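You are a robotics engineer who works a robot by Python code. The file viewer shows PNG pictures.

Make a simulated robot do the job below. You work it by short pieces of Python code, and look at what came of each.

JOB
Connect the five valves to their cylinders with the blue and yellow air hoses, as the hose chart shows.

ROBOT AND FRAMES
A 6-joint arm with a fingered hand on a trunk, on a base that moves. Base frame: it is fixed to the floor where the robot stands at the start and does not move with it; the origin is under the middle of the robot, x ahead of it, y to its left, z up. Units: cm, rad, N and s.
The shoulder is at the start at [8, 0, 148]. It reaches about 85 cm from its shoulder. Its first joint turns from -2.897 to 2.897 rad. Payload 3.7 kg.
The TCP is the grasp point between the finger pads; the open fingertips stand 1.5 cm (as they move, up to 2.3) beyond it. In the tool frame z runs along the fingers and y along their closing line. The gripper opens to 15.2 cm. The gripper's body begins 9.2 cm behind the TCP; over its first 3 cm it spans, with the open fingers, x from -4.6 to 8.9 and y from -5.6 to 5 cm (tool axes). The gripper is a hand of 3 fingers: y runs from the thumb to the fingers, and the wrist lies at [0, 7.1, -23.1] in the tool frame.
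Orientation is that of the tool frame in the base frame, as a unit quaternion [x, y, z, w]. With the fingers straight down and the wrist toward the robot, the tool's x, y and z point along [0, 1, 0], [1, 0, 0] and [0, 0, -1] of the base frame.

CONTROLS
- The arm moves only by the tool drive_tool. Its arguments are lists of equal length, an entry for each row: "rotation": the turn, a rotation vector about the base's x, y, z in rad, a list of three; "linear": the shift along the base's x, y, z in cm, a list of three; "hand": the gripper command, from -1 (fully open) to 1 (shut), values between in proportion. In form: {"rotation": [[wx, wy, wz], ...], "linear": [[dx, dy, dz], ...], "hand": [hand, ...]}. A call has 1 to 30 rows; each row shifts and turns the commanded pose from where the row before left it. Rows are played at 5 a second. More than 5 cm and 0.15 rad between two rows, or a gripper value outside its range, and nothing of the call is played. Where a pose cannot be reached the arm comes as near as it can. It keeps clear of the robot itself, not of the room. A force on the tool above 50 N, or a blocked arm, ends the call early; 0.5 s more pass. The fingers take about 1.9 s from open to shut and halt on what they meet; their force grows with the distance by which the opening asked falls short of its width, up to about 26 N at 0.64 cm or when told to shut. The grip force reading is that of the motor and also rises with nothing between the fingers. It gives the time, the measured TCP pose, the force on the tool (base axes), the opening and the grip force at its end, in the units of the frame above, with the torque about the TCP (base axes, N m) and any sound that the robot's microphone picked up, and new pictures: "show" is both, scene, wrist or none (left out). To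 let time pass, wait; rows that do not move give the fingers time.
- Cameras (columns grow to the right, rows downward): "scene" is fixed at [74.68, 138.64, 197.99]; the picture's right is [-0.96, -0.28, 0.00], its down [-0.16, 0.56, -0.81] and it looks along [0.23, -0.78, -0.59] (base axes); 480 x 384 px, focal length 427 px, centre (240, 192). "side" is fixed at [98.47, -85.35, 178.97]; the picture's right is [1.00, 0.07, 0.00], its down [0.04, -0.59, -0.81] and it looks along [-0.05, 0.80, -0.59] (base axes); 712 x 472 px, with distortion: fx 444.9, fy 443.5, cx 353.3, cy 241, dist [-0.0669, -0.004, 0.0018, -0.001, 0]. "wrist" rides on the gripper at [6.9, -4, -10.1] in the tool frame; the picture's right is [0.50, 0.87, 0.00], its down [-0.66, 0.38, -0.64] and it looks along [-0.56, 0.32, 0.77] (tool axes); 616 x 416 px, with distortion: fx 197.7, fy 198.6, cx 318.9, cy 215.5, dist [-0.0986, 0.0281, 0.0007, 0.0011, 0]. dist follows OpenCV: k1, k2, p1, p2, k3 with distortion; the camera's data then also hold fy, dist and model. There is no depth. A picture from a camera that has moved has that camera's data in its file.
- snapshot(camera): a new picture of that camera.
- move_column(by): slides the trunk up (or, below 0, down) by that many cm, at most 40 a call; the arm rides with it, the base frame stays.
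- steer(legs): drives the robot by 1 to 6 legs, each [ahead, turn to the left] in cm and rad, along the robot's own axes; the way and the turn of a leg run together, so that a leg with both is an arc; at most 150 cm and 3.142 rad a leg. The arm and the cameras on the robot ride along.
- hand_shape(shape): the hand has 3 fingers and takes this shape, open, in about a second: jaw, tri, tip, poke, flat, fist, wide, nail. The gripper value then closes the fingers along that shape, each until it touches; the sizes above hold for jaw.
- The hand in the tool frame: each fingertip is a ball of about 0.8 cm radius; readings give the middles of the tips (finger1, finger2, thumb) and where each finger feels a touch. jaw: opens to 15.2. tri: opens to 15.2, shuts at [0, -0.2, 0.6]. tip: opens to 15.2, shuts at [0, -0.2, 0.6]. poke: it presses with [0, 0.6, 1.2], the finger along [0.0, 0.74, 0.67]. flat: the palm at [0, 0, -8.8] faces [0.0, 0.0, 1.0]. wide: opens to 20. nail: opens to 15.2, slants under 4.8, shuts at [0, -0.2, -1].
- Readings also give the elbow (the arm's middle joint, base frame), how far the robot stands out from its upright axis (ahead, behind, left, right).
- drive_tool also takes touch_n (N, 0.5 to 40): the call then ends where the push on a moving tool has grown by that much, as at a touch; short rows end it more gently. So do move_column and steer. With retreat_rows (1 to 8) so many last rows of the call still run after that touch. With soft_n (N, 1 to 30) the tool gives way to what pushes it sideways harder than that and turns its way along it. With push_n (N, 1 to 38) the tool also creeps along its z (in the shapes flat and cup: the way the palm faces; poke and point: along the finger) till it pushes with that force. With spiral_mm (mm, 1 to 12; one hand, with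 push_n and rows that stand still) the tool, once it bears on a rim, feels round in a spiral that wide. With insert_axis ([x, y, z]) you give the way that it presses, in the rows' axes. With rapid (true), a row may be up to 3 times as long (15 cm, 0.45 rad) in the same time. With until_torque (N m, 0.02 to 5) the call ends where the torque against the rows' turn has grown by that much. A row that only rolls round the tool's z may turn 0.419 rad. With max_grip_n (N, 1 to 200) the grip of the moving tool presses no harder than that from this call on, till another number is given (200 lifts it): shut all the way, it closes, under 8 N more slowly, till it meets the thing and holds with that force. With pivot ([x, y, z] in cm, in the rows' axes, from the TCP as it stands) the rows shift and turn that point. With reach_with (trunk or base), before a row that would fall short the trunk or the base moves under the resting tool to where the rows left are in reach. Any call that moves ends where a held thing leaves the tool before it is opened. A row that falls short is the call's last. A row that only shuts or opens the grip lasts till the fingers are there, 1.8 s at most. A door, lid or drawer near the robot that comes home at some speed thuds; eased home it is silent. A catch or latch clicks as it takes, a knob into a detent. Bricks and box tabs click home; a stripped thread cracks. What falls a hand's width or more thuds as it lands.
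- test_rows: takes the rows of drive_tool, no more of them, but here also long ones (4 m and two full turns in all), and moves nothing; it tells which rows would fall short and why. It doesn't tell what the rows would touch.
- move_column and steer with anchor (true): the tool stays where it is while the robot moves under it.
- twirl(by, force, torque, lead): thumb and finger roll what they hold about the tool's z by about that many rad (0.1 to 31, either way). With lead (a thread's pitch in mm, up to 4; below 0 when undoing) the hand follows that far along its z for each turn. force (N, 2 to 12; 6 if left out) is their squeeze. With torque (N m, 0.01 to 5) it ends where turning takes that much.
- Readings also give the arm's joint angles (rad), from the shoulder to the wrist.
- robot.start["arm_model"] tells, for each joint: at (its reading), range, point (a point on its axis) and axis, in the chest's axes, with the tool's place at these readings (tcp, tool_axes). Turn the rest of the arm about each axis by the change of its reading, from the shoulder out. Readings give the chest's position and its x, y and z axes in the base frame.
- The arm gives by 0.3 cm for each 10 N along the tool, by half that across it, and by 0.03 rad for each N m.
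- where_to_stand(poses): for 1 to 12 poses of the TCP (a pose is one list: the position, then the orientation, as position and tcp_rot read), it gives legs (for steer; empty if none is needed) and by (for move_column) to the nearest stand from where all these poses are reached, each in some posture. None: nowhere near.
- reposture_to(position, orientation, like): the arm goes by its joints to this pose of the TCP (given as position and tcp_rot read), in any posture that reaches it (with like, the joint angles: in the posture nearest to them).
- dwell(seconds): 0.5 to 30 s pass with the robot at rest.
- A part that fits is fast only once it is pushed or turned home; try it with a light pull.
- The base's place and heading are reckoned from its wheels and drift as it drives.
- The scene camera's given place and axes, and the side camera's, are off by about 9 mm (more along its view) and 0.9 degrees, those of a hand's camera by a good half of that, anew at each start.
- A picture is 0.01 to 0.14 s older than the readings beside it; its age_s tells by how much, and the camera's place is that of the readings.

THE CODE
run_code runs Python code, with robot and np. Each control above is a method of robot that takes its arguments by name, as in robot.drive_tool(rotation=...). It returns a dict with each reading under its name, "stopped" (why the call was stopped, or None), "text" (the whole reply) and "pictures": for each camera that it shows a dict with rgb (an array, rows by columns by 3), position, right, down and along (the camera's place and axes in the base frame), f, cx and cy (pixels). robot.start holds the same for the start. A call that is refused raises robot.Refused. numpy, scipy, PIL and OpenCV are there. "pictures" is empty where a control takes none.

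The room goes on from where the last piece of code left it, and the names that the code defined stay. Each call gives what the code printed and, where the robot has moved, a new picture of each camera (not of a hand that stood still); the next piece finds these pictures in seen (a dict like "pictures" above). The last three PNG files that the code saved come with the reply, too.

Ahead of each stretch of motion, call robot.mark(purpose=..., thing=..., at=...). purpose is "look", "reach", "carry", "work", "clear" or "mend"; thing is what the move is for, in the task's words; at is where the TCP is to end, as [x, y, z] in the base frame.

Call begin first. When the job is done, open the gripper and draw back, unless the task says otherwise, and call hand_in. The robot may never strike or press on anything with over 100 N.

Request:
begin()

```text
The code runs in /workdir/runs/start0.
time: 0.0
position: [45.17, 21.37, 92.16]
tcp_rot: [0.707, 0.707, 0.0, 0.001]
force: [0.4, 0.5, -0.4]
torque: [0.0, -0.03, -0.01]
grip_width: 15.17
finger_force: 0.1
shape: jaw
fingertips: [[7.34, 4.23, 0.56], [-7.29, 4.2, 0.59], [0.01, -8.53, 0.61]]
joint angles: [-0.449, 0.674, 0.0, 0.71, 0.314, -2.011, 0.49]
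elbow: [29.72, 10.28, 123.53]
trunk travel left (down, up): [-84.0, 0.0]
robot x, y, heading: [0.18, 0.11, -0.003]
stands out: [58.3, 26.8, 30.9, 30.4]
chest position: [0.01, -0.03, 147.89]
chest axes: [[1.0, 0.0, 0.0], [0.0, 1.0, -0.0001], [0.0, 0.0001, 1.0]]
at 0 s; pictures: scene, wrist, side
```

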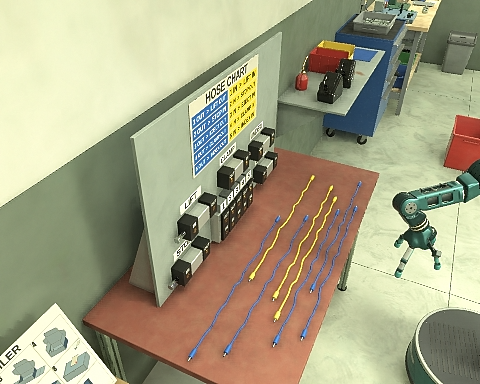

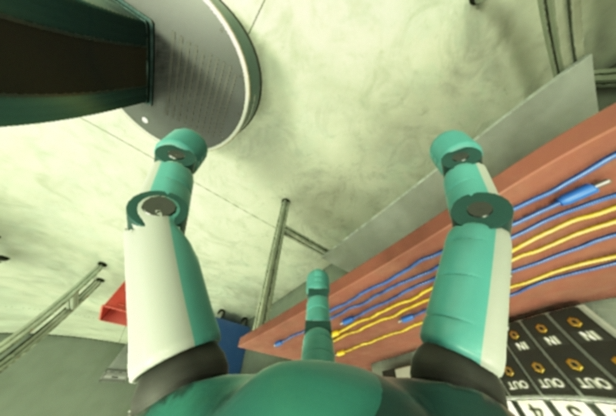

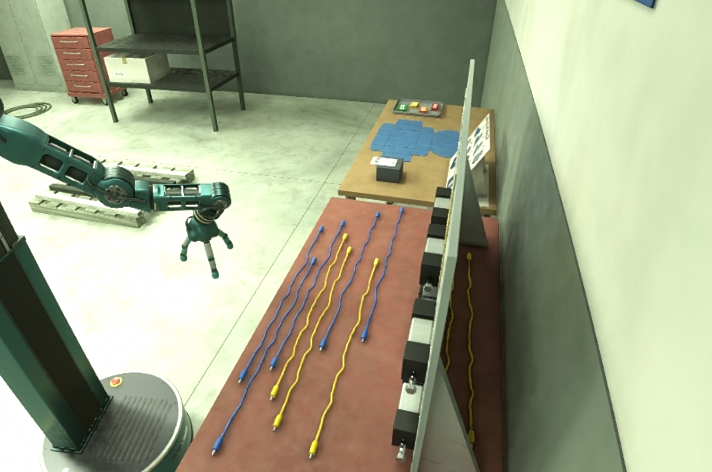

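```python
import cv2, json
from PIL import Image
print(robot.start.keys())
for k,v in robot.start.items():
    if k not in('pictures','text'): print(k,v)
P=robot.start['pictures']
for c in P:
    print(c,{k:(v if k!='rgb' else v.shape) for k,v in P[c].items()})
def up(img,box,s,name):
    x0,y0,x1,y1=box
    im=cv2.resize(img[y0:y1,x0:x1],None,fx=s,fy=s,interpolation=cv2.INTER_CUBIC)
    Image.fromarray(im).save(name)
up(P['scene']['rgb'],(150,40,310,300),5,'a.png')
up(P['scene']['rgb'],(160,150,400,384),5,'b.png')
up(P['side']['rgb'],(180,170,520,472),4,'c.png')
```

```text
dict_keys(['stopped', 'text', 'time', 'position', 'tcp_rot', 'force', 'torque', 'grip_width', 'finger_force', 'shape', 'fingertips', 'joint angles', 'elbow', 'trunk travel left (down, up)', 'robot x, y, heading', 'stands out', 'chest position', 'chest axes', 'pictures', 'arm_model'])
stopped None
time 0.0
position [45.17, 21.37, 92.16]
tcp_rot [0.707, 0.707, 0.0, 0.001]
force [0.4, 0.5, -0.4]
torque [0.0, -0.03, -0.01]
grip_width 15.17
finger_force 0.1
shape jaw
fingertips [[7.34, 4.23, 0.56], [-7.29, 4.2, 0.59], [0.01, -8.53, 0.61]]
joint angles [-0.449, 0.674, 0.0, 0.71, 0.314, -2.011, 0.49]
elbow [29.72, 10.28, 123.53]
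trunk travel left (down, up) [-84.0, 0.0]
robot x, y, heading [0.18, 0.11, -0.003]
stands out [58.3, 26.8, 30.9, 30.4]
chest position [0.01, -0.03, 147.89]
chest axes [[1.0, 0.0, 0.0], [0.0, 1.0, -0.0001], [0.0, 0.0001, 1.0]]
arm_model {'at': [-0.44855, 0.67352, 0.0, 0.71122, 0.31433, -2.0101, 0.49096], 'range': [[-2.86234, 2.86234], [-1.15192, 2.16421], [0.0, 0.0], [0.03491, 2.56563], [-2.86234, 2.86234], [-2.00713, 0.95993], [-3.00197, 3.00197]], 'point': [[8.0, -0.01, 9.83], [8.0, -0.01, 0.01], [13.75, 2.76, -8.0], [29.65, 10.41, -24.48], [36.48, 13.7, -29.47], [52.24, 21.28, -32.77], [47.75, 21.3, -38.14]], 'axis': [[0.0, 0.0001, -1.0], [0.4336, -0.9011, -0.0001], [0.0, 0.0, 0.0], [0.4336, -0.9011, -0.0001], [0.8855, 0.4262, -0.1849], [0.3608, -0.8817, -0.3039], [-0.6414, 0.002, -0.7672]], 'slides': [False, False, False, False, False, False, False], 'tcp': [45.21, 21.33, -55.84], 'tool_axes': [[0.001, 1.0, 0.0017], [1.0, -0.001, 0.0019], [0.0019, 0.0017, -1.0]]}
scene {'position': array([ 74.68, 138.64, 197.99]), 'right': array([-0.96  , -0.2799,  0.    ]), 'down': array([-0.1643,  0.5634, -0.8097]), 'along': array([ 0.2266, -0.7773, -0.5869]), 'f': 427.4, 'cx': 240.0, 'cy': 192.0, 'age_s': 0.075, 'rgb': (384, 480, 3)}
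wrist {'position': array([ 41.02,  28.1 , 102.1 ]), 'right': array([0.8668, 0.4985, 0.0023]), 'down': array([ 0.3802, -0.664 ,  0.6438]), 'along': array([ 0.3225, -0.5573, -0.7652]), 'f': 197.7, 'cx': 318.9, 'cy': 215.5, 'fy': 198.6, 'dist': array([-0.0986,  0.0281,  0.0007,  0.0011,  0.    ]), 'model': 'radial', 'age_s': 0.025, 'rgb': (416, 616, 3)}
side {'position': array([ 98.47, -85.35, 178.97]), 'right': array([0.9977, 0.0682, 0.    ]), 'down': array([ 0.0404, -0.5911, -0.8056]), 'along': array([-0.0549,  0.8037, -0.5925]), 'f': 444.9, 'cx': 353.3, 'cy': 241.0, 'fy': 443.5, 'dist': array([-0.0669, -0.004 ,  0.0018, -0.001 ,  0.    ]), 'model': 'radial', 'age_s': 0.064, 'rgb': (472, 712, 3)}
at 0 s; pictures: a.png, b.png, c.png
```

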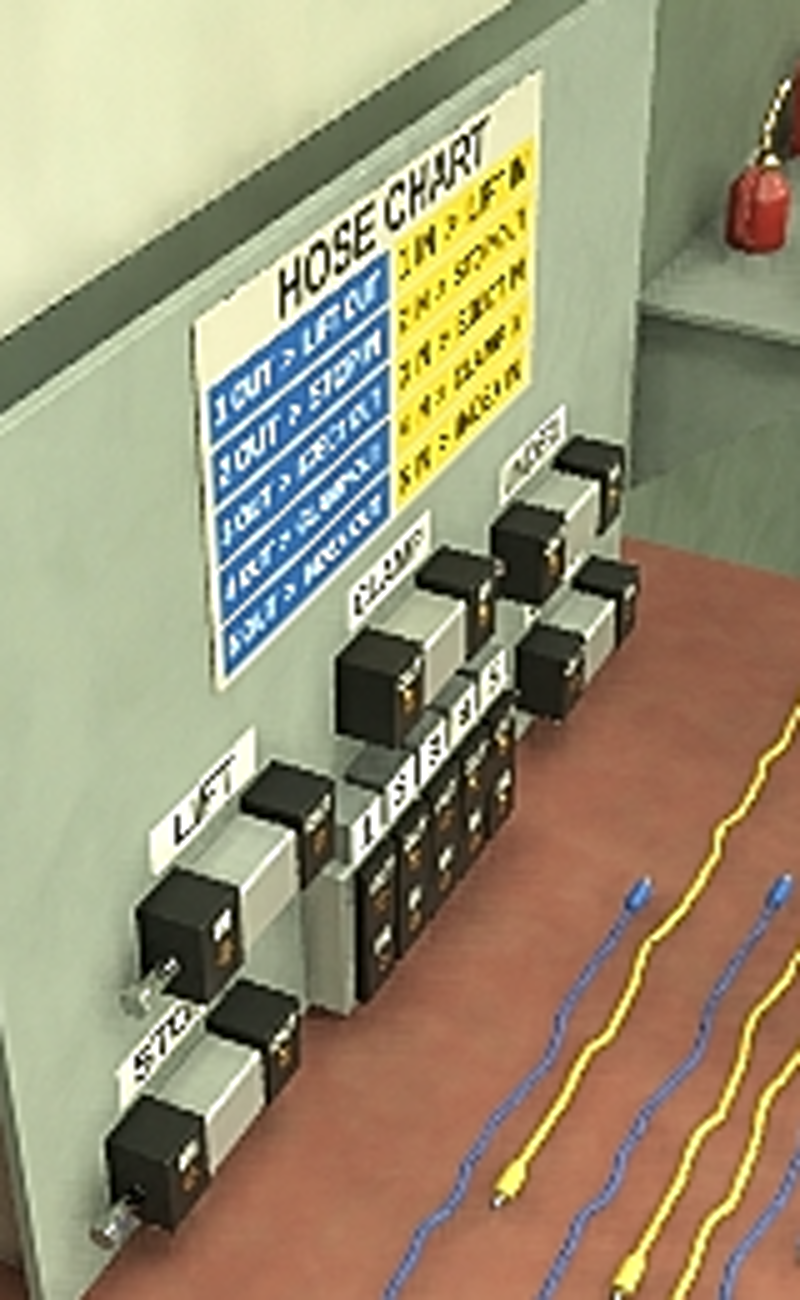

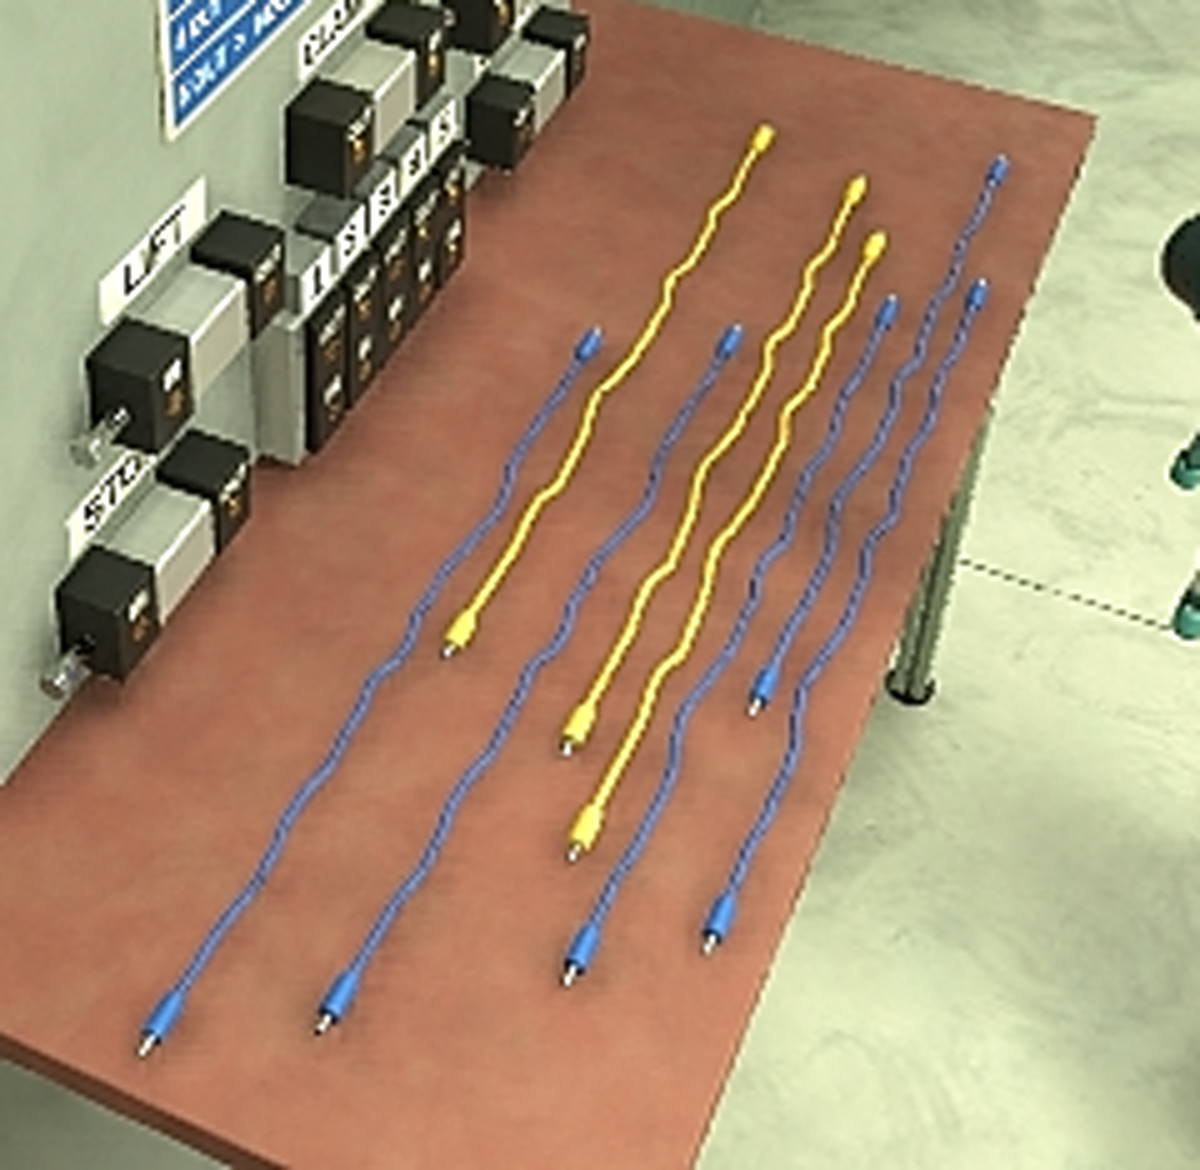

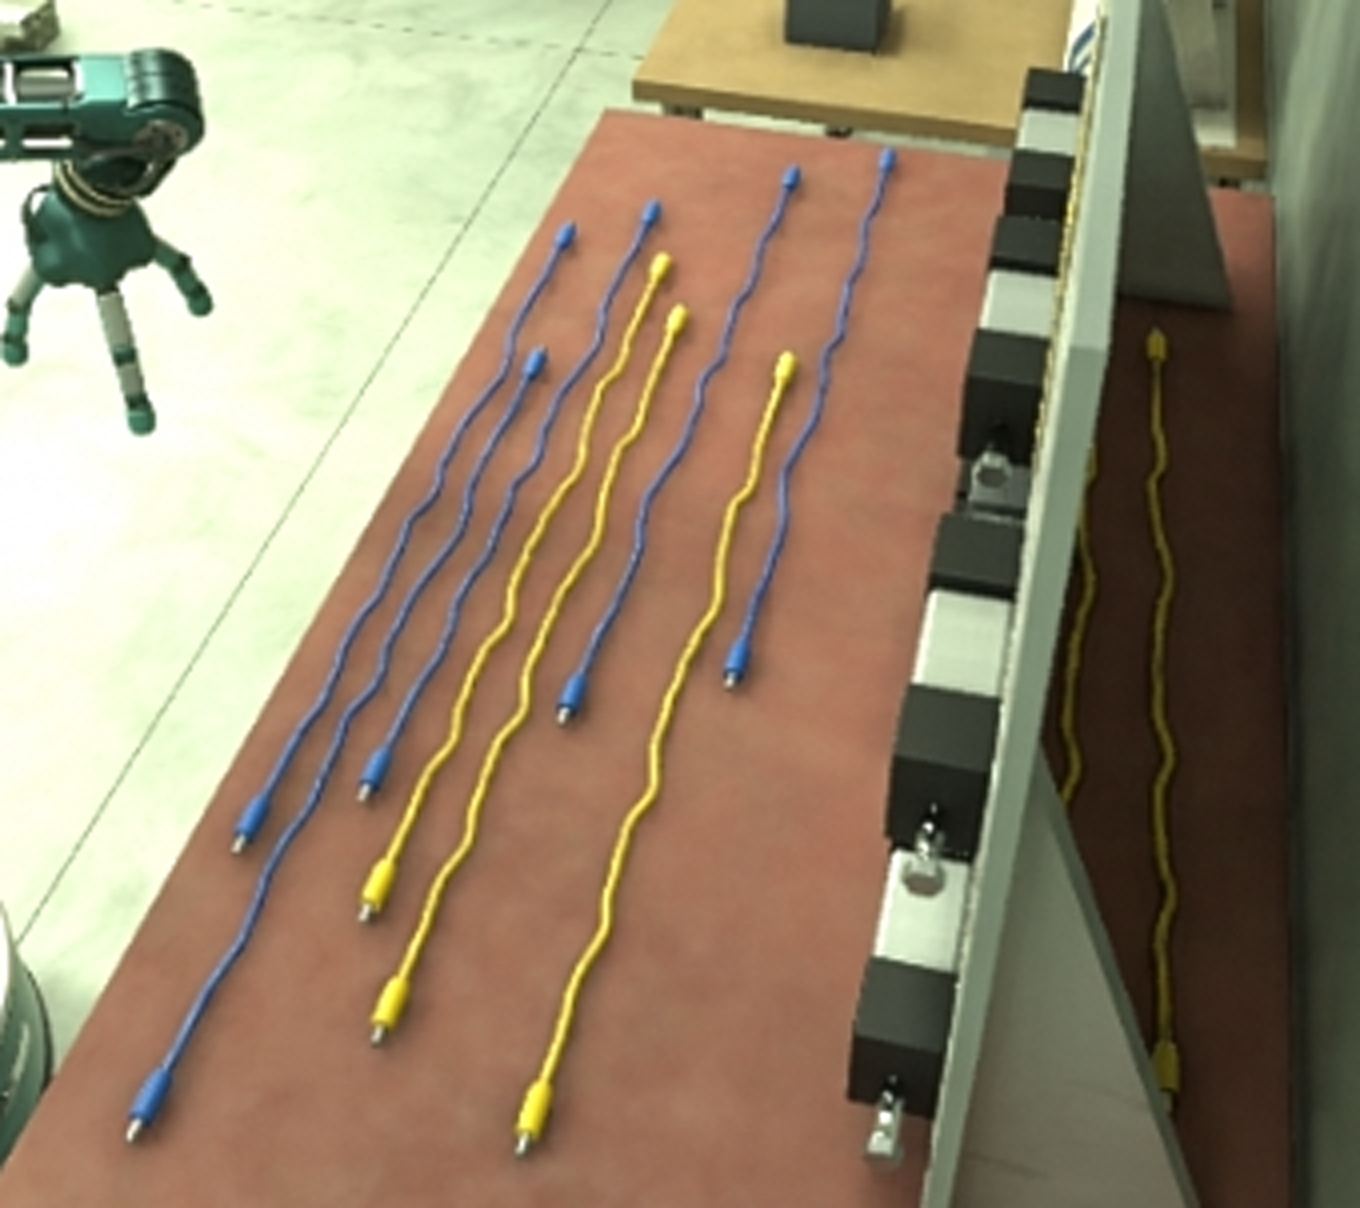

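```python
import time
def avg(cam,n=8):
    ims=[];
    for i in range(n):
        r=robot.snapshot(camera=cam); p=r['pictures'][cam]; ims.append(p['rgb'].astype(float))
    p=dict(p); p['rgb']=np.clip(np.mean(ims,0),0,255).astype(np.uint8); p['std']=np.std(ims,0).mean()
    return p
t=time.time()
S0=avg('scene'); D0=avg('side'); W0=avg('wrist')
print(time.time()-t,S0['std'],D0['std'],W0['std'])
print(robot.snapshot(camera='scene')['text'])
def up(img,box,s,name,interp=cv2.INTER_LANCZOS4):
    x0,y0,x1,y1=box
    im=cv2.resize(img[y0:y1,x0:x1],None,fx=s,fy=s,interpolation=interp)
    Image.fromarray(im).save(name)
src=np.float32([[188.5,103.5],[258,53.5],[255.5,117.5],[193.5,177.5]])
H=cv2.getPerspectiveTransform(src,np.float32([[50,50],[1150,50],[1150,750],[50,750]]))
Image.fromarray(cv2.warpPerspective(S0['rgb'],H,(1200,800),flags=cv2.INTER_LANCZOS4)).save('a.png')
g=(255*(D0['rgb']/255.)**0.55).astype(np.uint8)
up(g,(400,180,540,472),5,'b.png')
up(W0['rgb'],(400,130,616,416),4,'c.png')
```

```text
17.414408206939697 0.690752503201999 0.6967169357102719 6.538945080996173
taken
at 0 s; pictures: a.png, b.png, c.png
```

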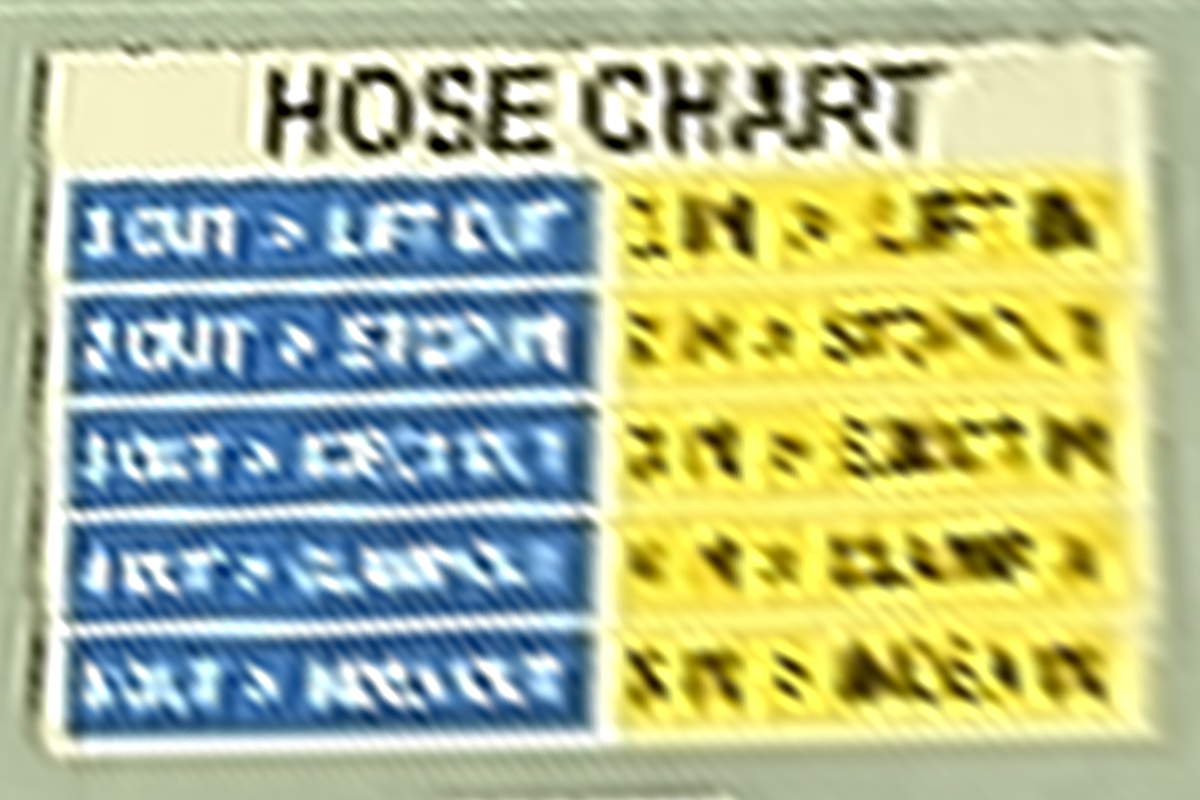

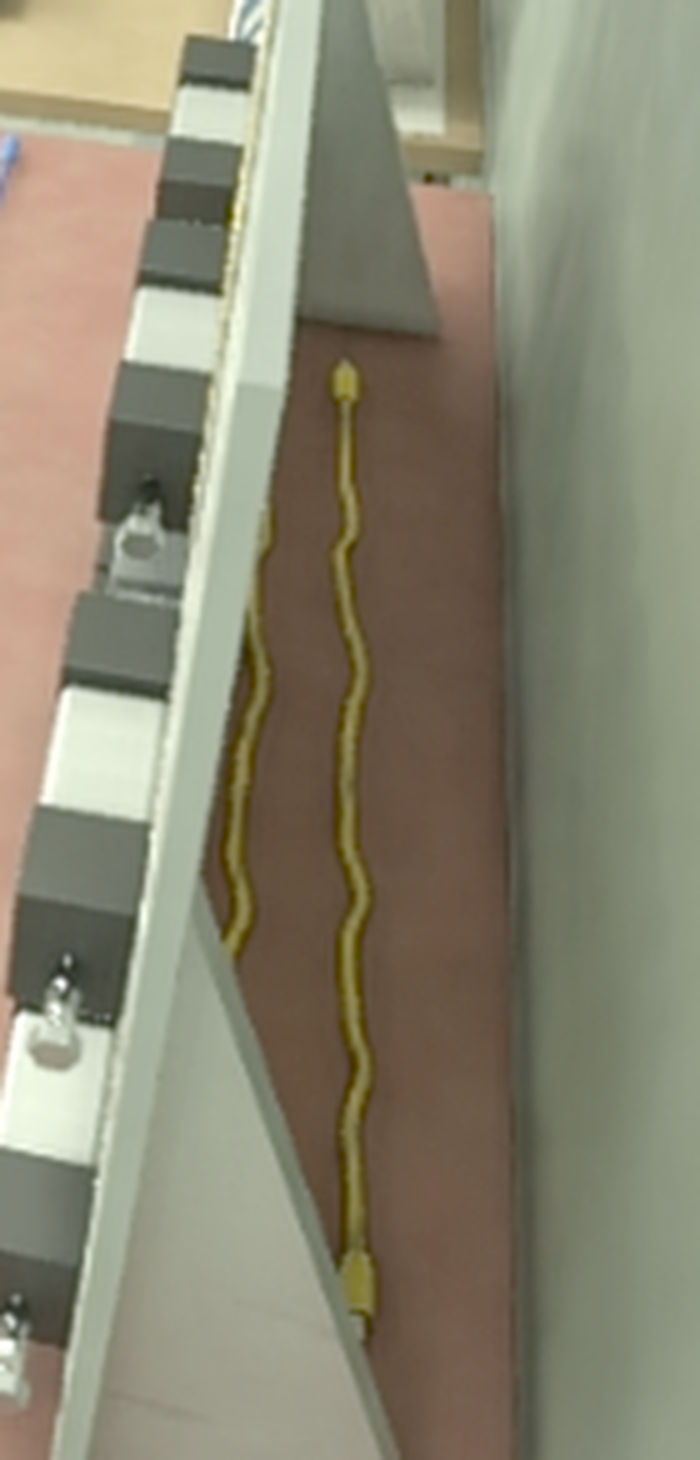

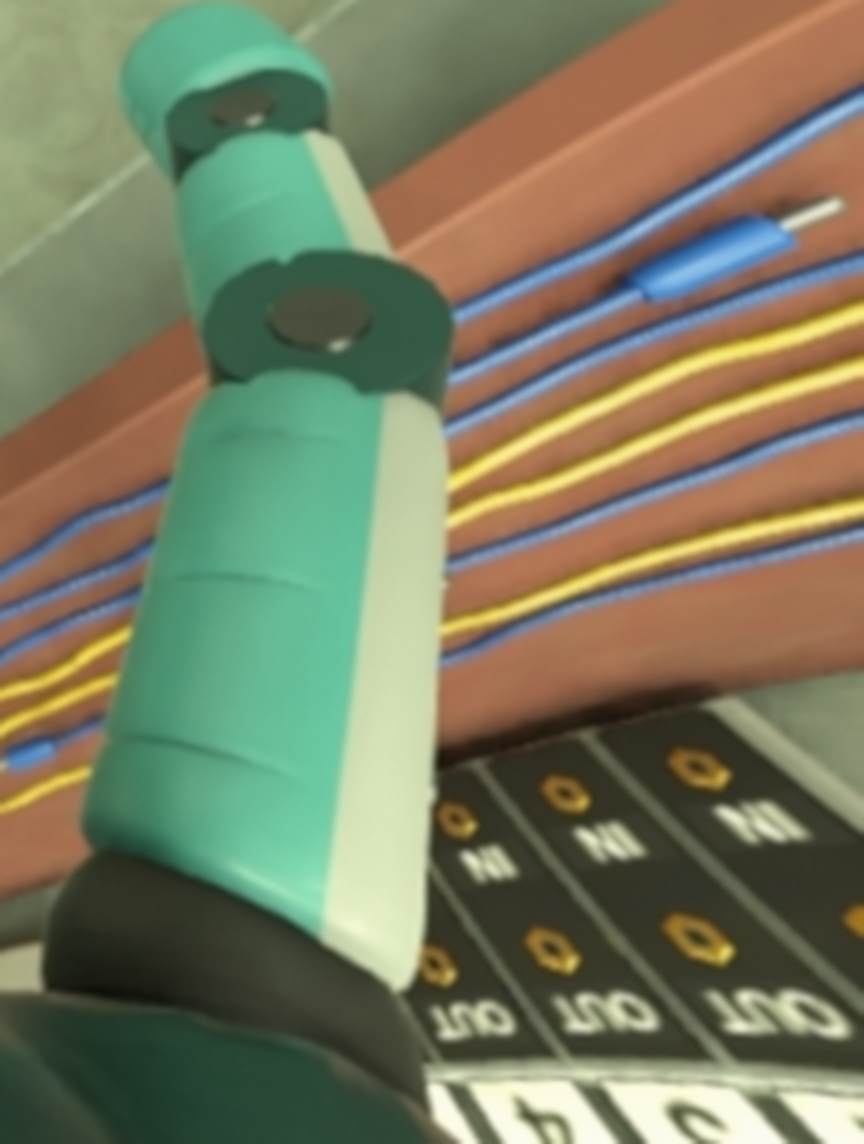

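```python
from scipy.spatial.transform import Rotation as Rot
from scipy.optimize import least_squares
np.set_printoptions(precision=2,suppress=True,linewidth=160)
def KD(p):
    K=np.array([[p['f'],0,p['cx']],[0,p.get('fy',p['f']),p['cy']],[0,0,1.]])
    return K,np.array(p.get('dist',np.zeros(5)),float)
def RC(p): return np.array([p['right'],p['down'],p['along']],float)
def ray(p,uv):
    K,d=KD(p)
    n=cv2.undistortPointsIter(np.array(uv,float).reshape(-1,1,2),K,d,None,None,(3,100,1e-10)).reshape(-1,2)
    v=np.c_[n,np.ones(len(n))]@RC(p)
    v/=np.linalg.norm(v,axis=1)[:,None]
    return v if np.ndim(uv)>1 else v[0]
def proj(p,X):
    K,d=KD(p); Xc=(np.atleast_2d(X)-p['position'])@RC(p).T
    u=cv2.projectPoints(Xc.astype(float),np.zeros(3),np.zeros(3),K,d)[0].reshape(-1,2)
    return u if np.ndim(X)>1 else u[0]
def tri(obs):
    A=np.zeros((3,3));b=np.zeros(3)
    for p,uv in obs:
        v=ray(p,uv);M=np.eye(3)-np.outer(v,v);A+=M;b+=M@p['position']
    X=np.linalg.solve(A,b)
    return X,[round(float(np.linalg.norm(proj(p,X)-uv)),1) for p,uv in obs]
def onplane(p,uv,ax,val):
    v=ray(p,uv); t=(val-p['position'][ax])/v[...,ax]
    return p['position']+v*np.asarray(t)[...,None]
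def cs(u,v): return np.array([160+(u+.5)/5-.5,150+(v+.5)/5-.5])
def cd(u,v): return np.array([180+(u+.5)/4-.5,170+(v+.5)/4-.5])
ends={
'B1L':(cs(720,915),cd(566,236)),'B1R':(cs(975,297),cd(252,818)),
'B2L':(cs(765,685),cd(535,363)),'B2R':(cs(997,172),cd(150,1098)),
'B3L':(cs(583,945),cd(651,213)),'B3R':(cs(887,313),cd(374,769)),
'Y1L':(cs(587,825),cd(660,267)),'Y1R':(cs(873,249),cd(377,882)),
'Y2L':(cs(579,722),cd(677,319)),'Y2R':(cs(854,193),cd(389,1002)),
'B4L':(cs(340,995),cd(791,180)),'B4R':(cs(729,343),cd(573,693)),
'Y3L':(cs(461,630),cd(785,367)),'Y3R':(cs(761,140),cd(534,1108)),
'B5L':(cs(163,1018),cd(886,160)),'B5R':(cs(588,346),cd(737,659))}
for k,(a,b) in ends.items(): print(k,*tri([(S0,a),(D0,b)]))
print('panel top R',tri([(S0,(281.5,32)),(D0,(449.5,256.5))]))
print('panel top L',tri([(S0,(131,135)),(D0,(471,60))]))
print('table corner L front',tri([(S0,(290,400)),(D0,(331,197))]))
up(S0['rgb'],(70,0,400,384),4,'a.png')
up(D0['rgb'],(330,40,560,472),3,'b.png')
```

```text
B1L [77.74 52.71 82.47] [3.1, 2.6]
B1R [ 66.4  -15.83  83.24] [3.3, 5.5]
B2L [77.69 33.06 82.69] [3.2, 3.2]
B2R [ 65.77 -35.42  83.56] [3.2, 6.5]
B3L [85.52 57.32 82.45] [3.4, 2.7]
B3R [ 73.48 -11.27  83.26] [3.4, 5.4]
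Y1L [87.19 48.33 82.51] [3.3, 2.9]
Y1R [ 75.58 -20.03  83.38] [3.3, 5.9]
Y2L [89.47 40.19 82.77] [3.4, 3.2]
Y2R [ 78.11 -28.19  83.43] [3.4, 6.7]
B4L [99.   64.85 82.14] [3.7, 2.8]
B4R [85.84 -3.48 83.03] [3.4, 5.2]
Y3L [99.36 34.26 82.7 ] [3.6, 3.7]
Y3R [ 87.59 -34.12  83.58] [3.4, 7.2]
B5L [108.69  69.45  82.17] [4.2, 3.1]
B5R [97.1   0.51 83.08] [3.6, 5.3]
panel top R (array([108.31, -43.2 , 146.73]), [3.2, 11.5])
panel top L (array([125.75,  55.86, 146.13]), [6.9, 5.8])
table corner L front (array([78.38, 75.72, 82.89]), [1.3, 0.8])
at 0 s; pictures: a.png, b.png
```

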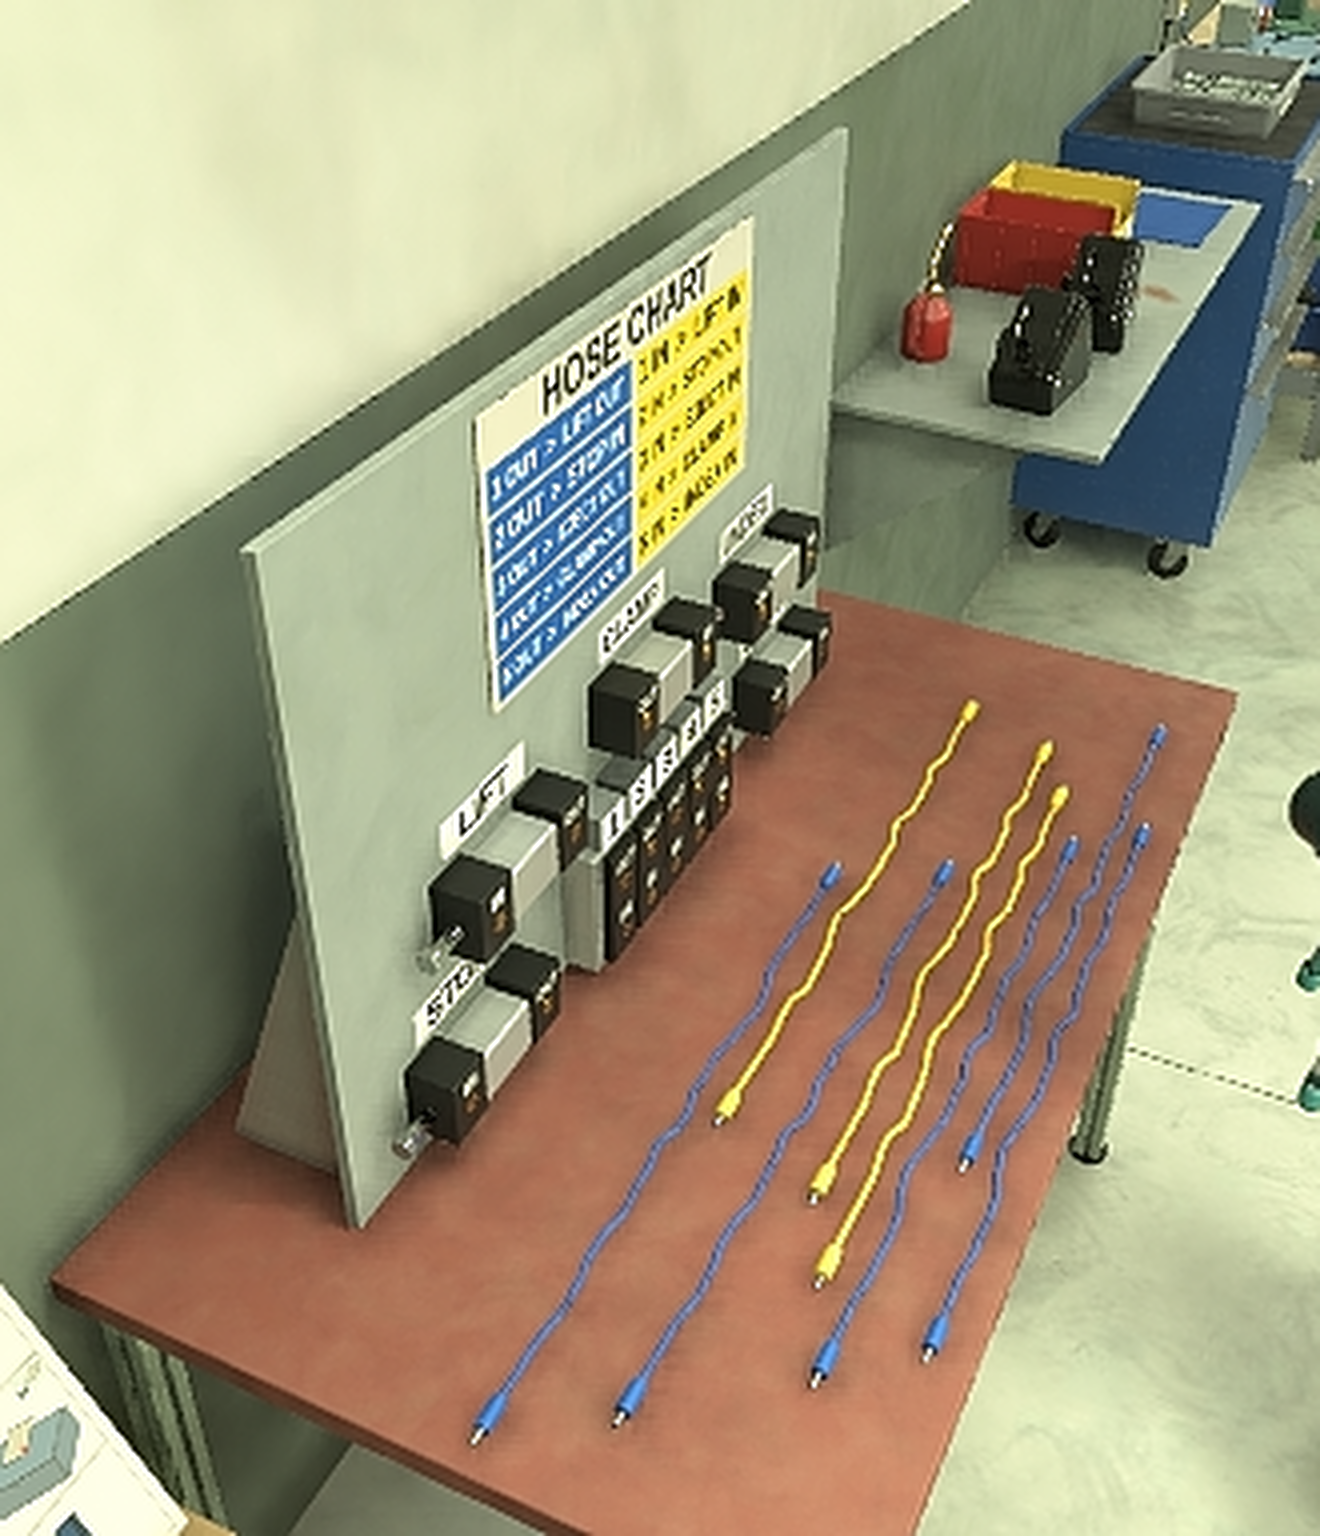

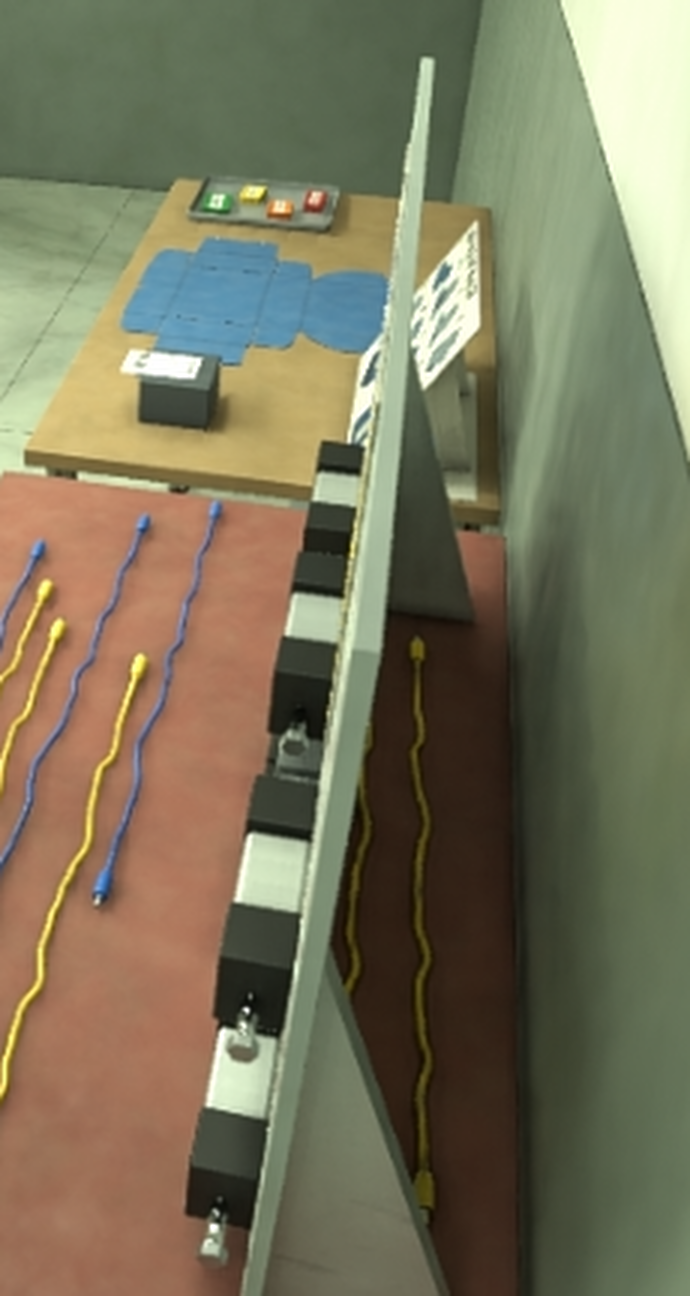

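```python
def upg(img,box,s,name,step=10,gam=1.0,pts=None):
    x0,y0,x1,y1=box
    g=(255*(img/255.)**gam).astype(np.uint8)
    im=cv2.resize(g[y0:y1,x0:x1],None,fx=s,fy=s,interpolation=cv2.INTER_CUBIC).copy()
    for x in range((x0//step+1)*step,x1,step):
        X=int((x-x0+.5)*s); cv2.line(im,(X,0),(X,8),(255,0,255),1); cv2.putText(im,str(x),(X-12,20),0,0.38,(255,0,255),1)
    for y in range((y0//step+1)*step,y1,step):
        Y=int((y-y0+.5)*s); cv2.line(im,(0,Y),(8,Y),(255,0,255),1); cv2.putText(im,str(y),(10,Y+4),0,0.38,(255,0,255),1)
    if pts is not None:
        for u,v in np.atleast_2d(pts):
            if np.isfinite(u) and abs(u)<5000 and abs(v)<5000: cv2.drawMarker(im,(int(round((u-x0+.5)*s-.5)),int(round((v-y0+.5)*s-.5))),(255,0,0),cv2.MARKER_CROSS,9,1)
    Image.fromarray(im).save(name)
upg(S0['rgb'],(160,115,290,300),7,'a.png',gam=0.7)
upg(W0['rgb'],(0,0,616,416),2,'b.png',step=20)
upg(D0['rgb'],(140,160,280,300),7,'c.png')
```

```text
at 0 s; pictures: a.png, b.png, c.png
```

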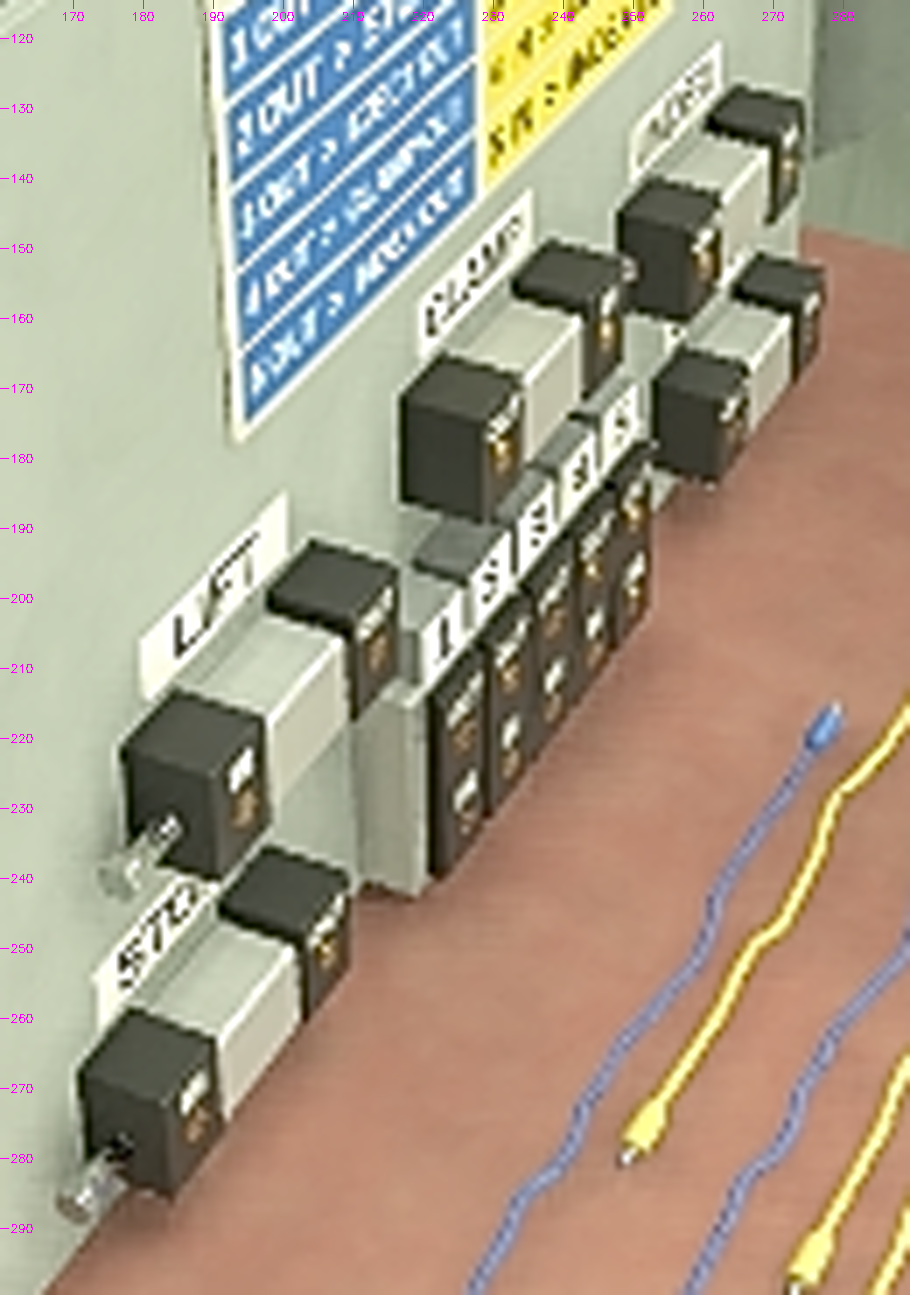

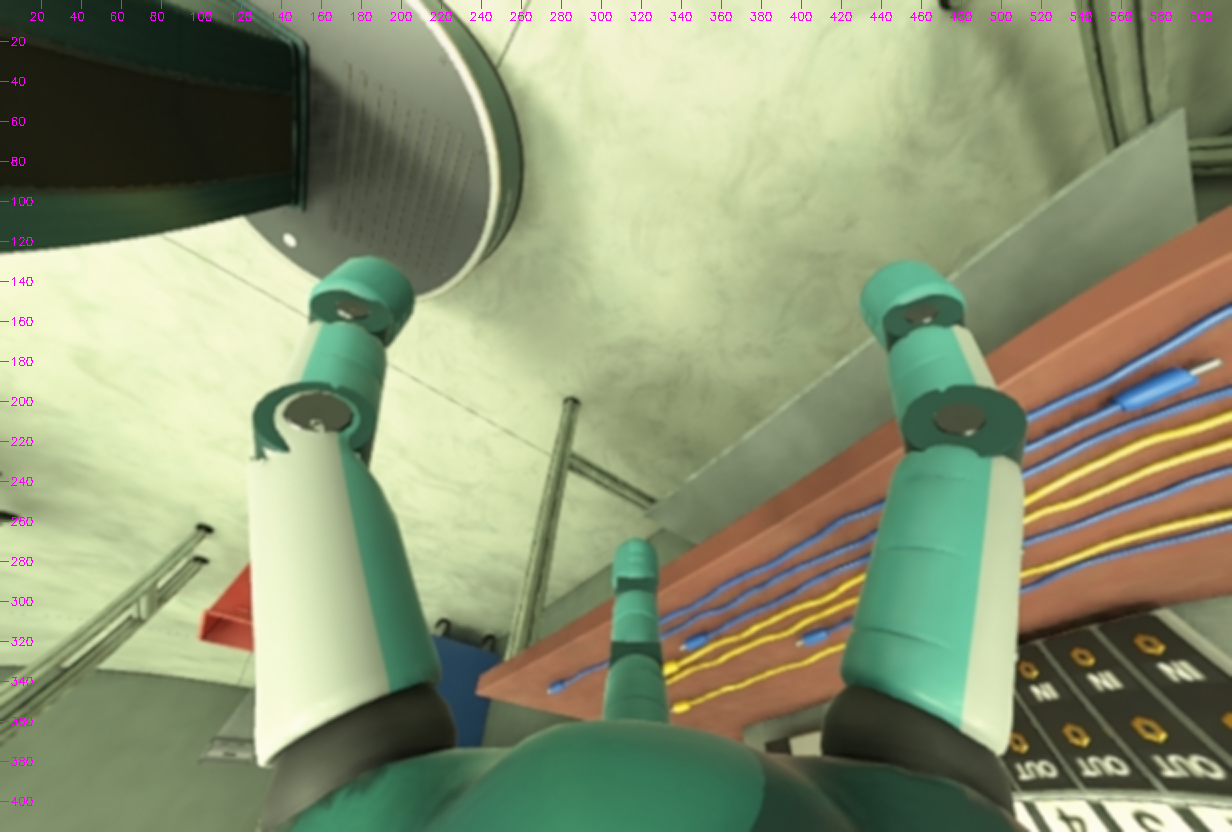

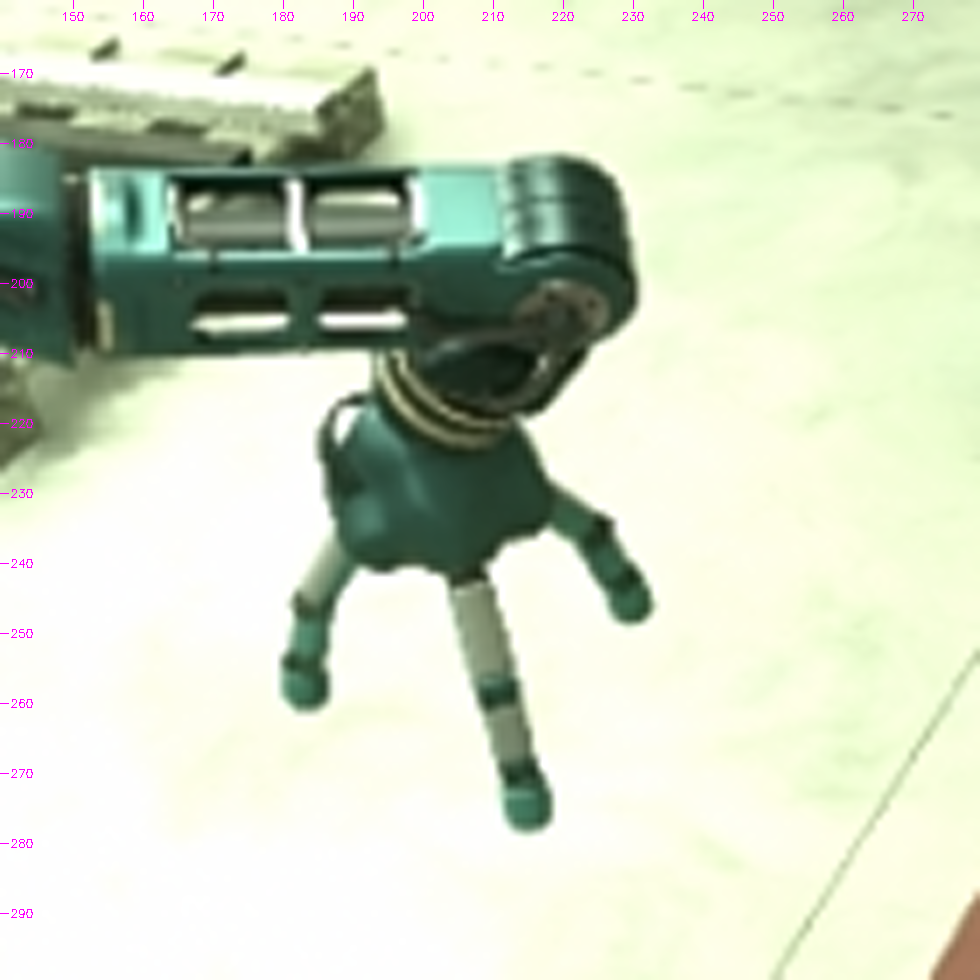

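```python
st=robot.start
def Rq(q): return Rot.from_quat(q).as_matrix()
R0=Rq(st['tcp_rot']); p0=np.array(st['position'])
tips0=p0+np.array(st['fingertips'])@R0.T
print(tips0); print(proj(S0,tips0),proj(D0,tips0),proj(W0,tips0),sep='\n')
upg(S0['rgb'],(380,180,460,290),9,'a.png',pts=proj(S0,tips0))
upg(W0['rgb'],(230,250,440,380),6,'b.png',pts=proj(W0,tips0))
upg(W0['rgb'],(480,160,616,416),5,'c.png')
```

```text
[[49.4  28.71 91.6 ]
 [49.37 14.08 91.59]
 [36.64 21.38 91.54]]
[[405.46 277.28]
 [404.69 248.05]
 [444.38 269.75]]
[[228.5  244.04]
 [214.38 272.7 ]
 [183.12 256.24]]
[[454.9  143.58]
 [321.3  276.17]
 [190.07 143.28]]
at 0 s; pictures: a.png, b.png, c.png
```

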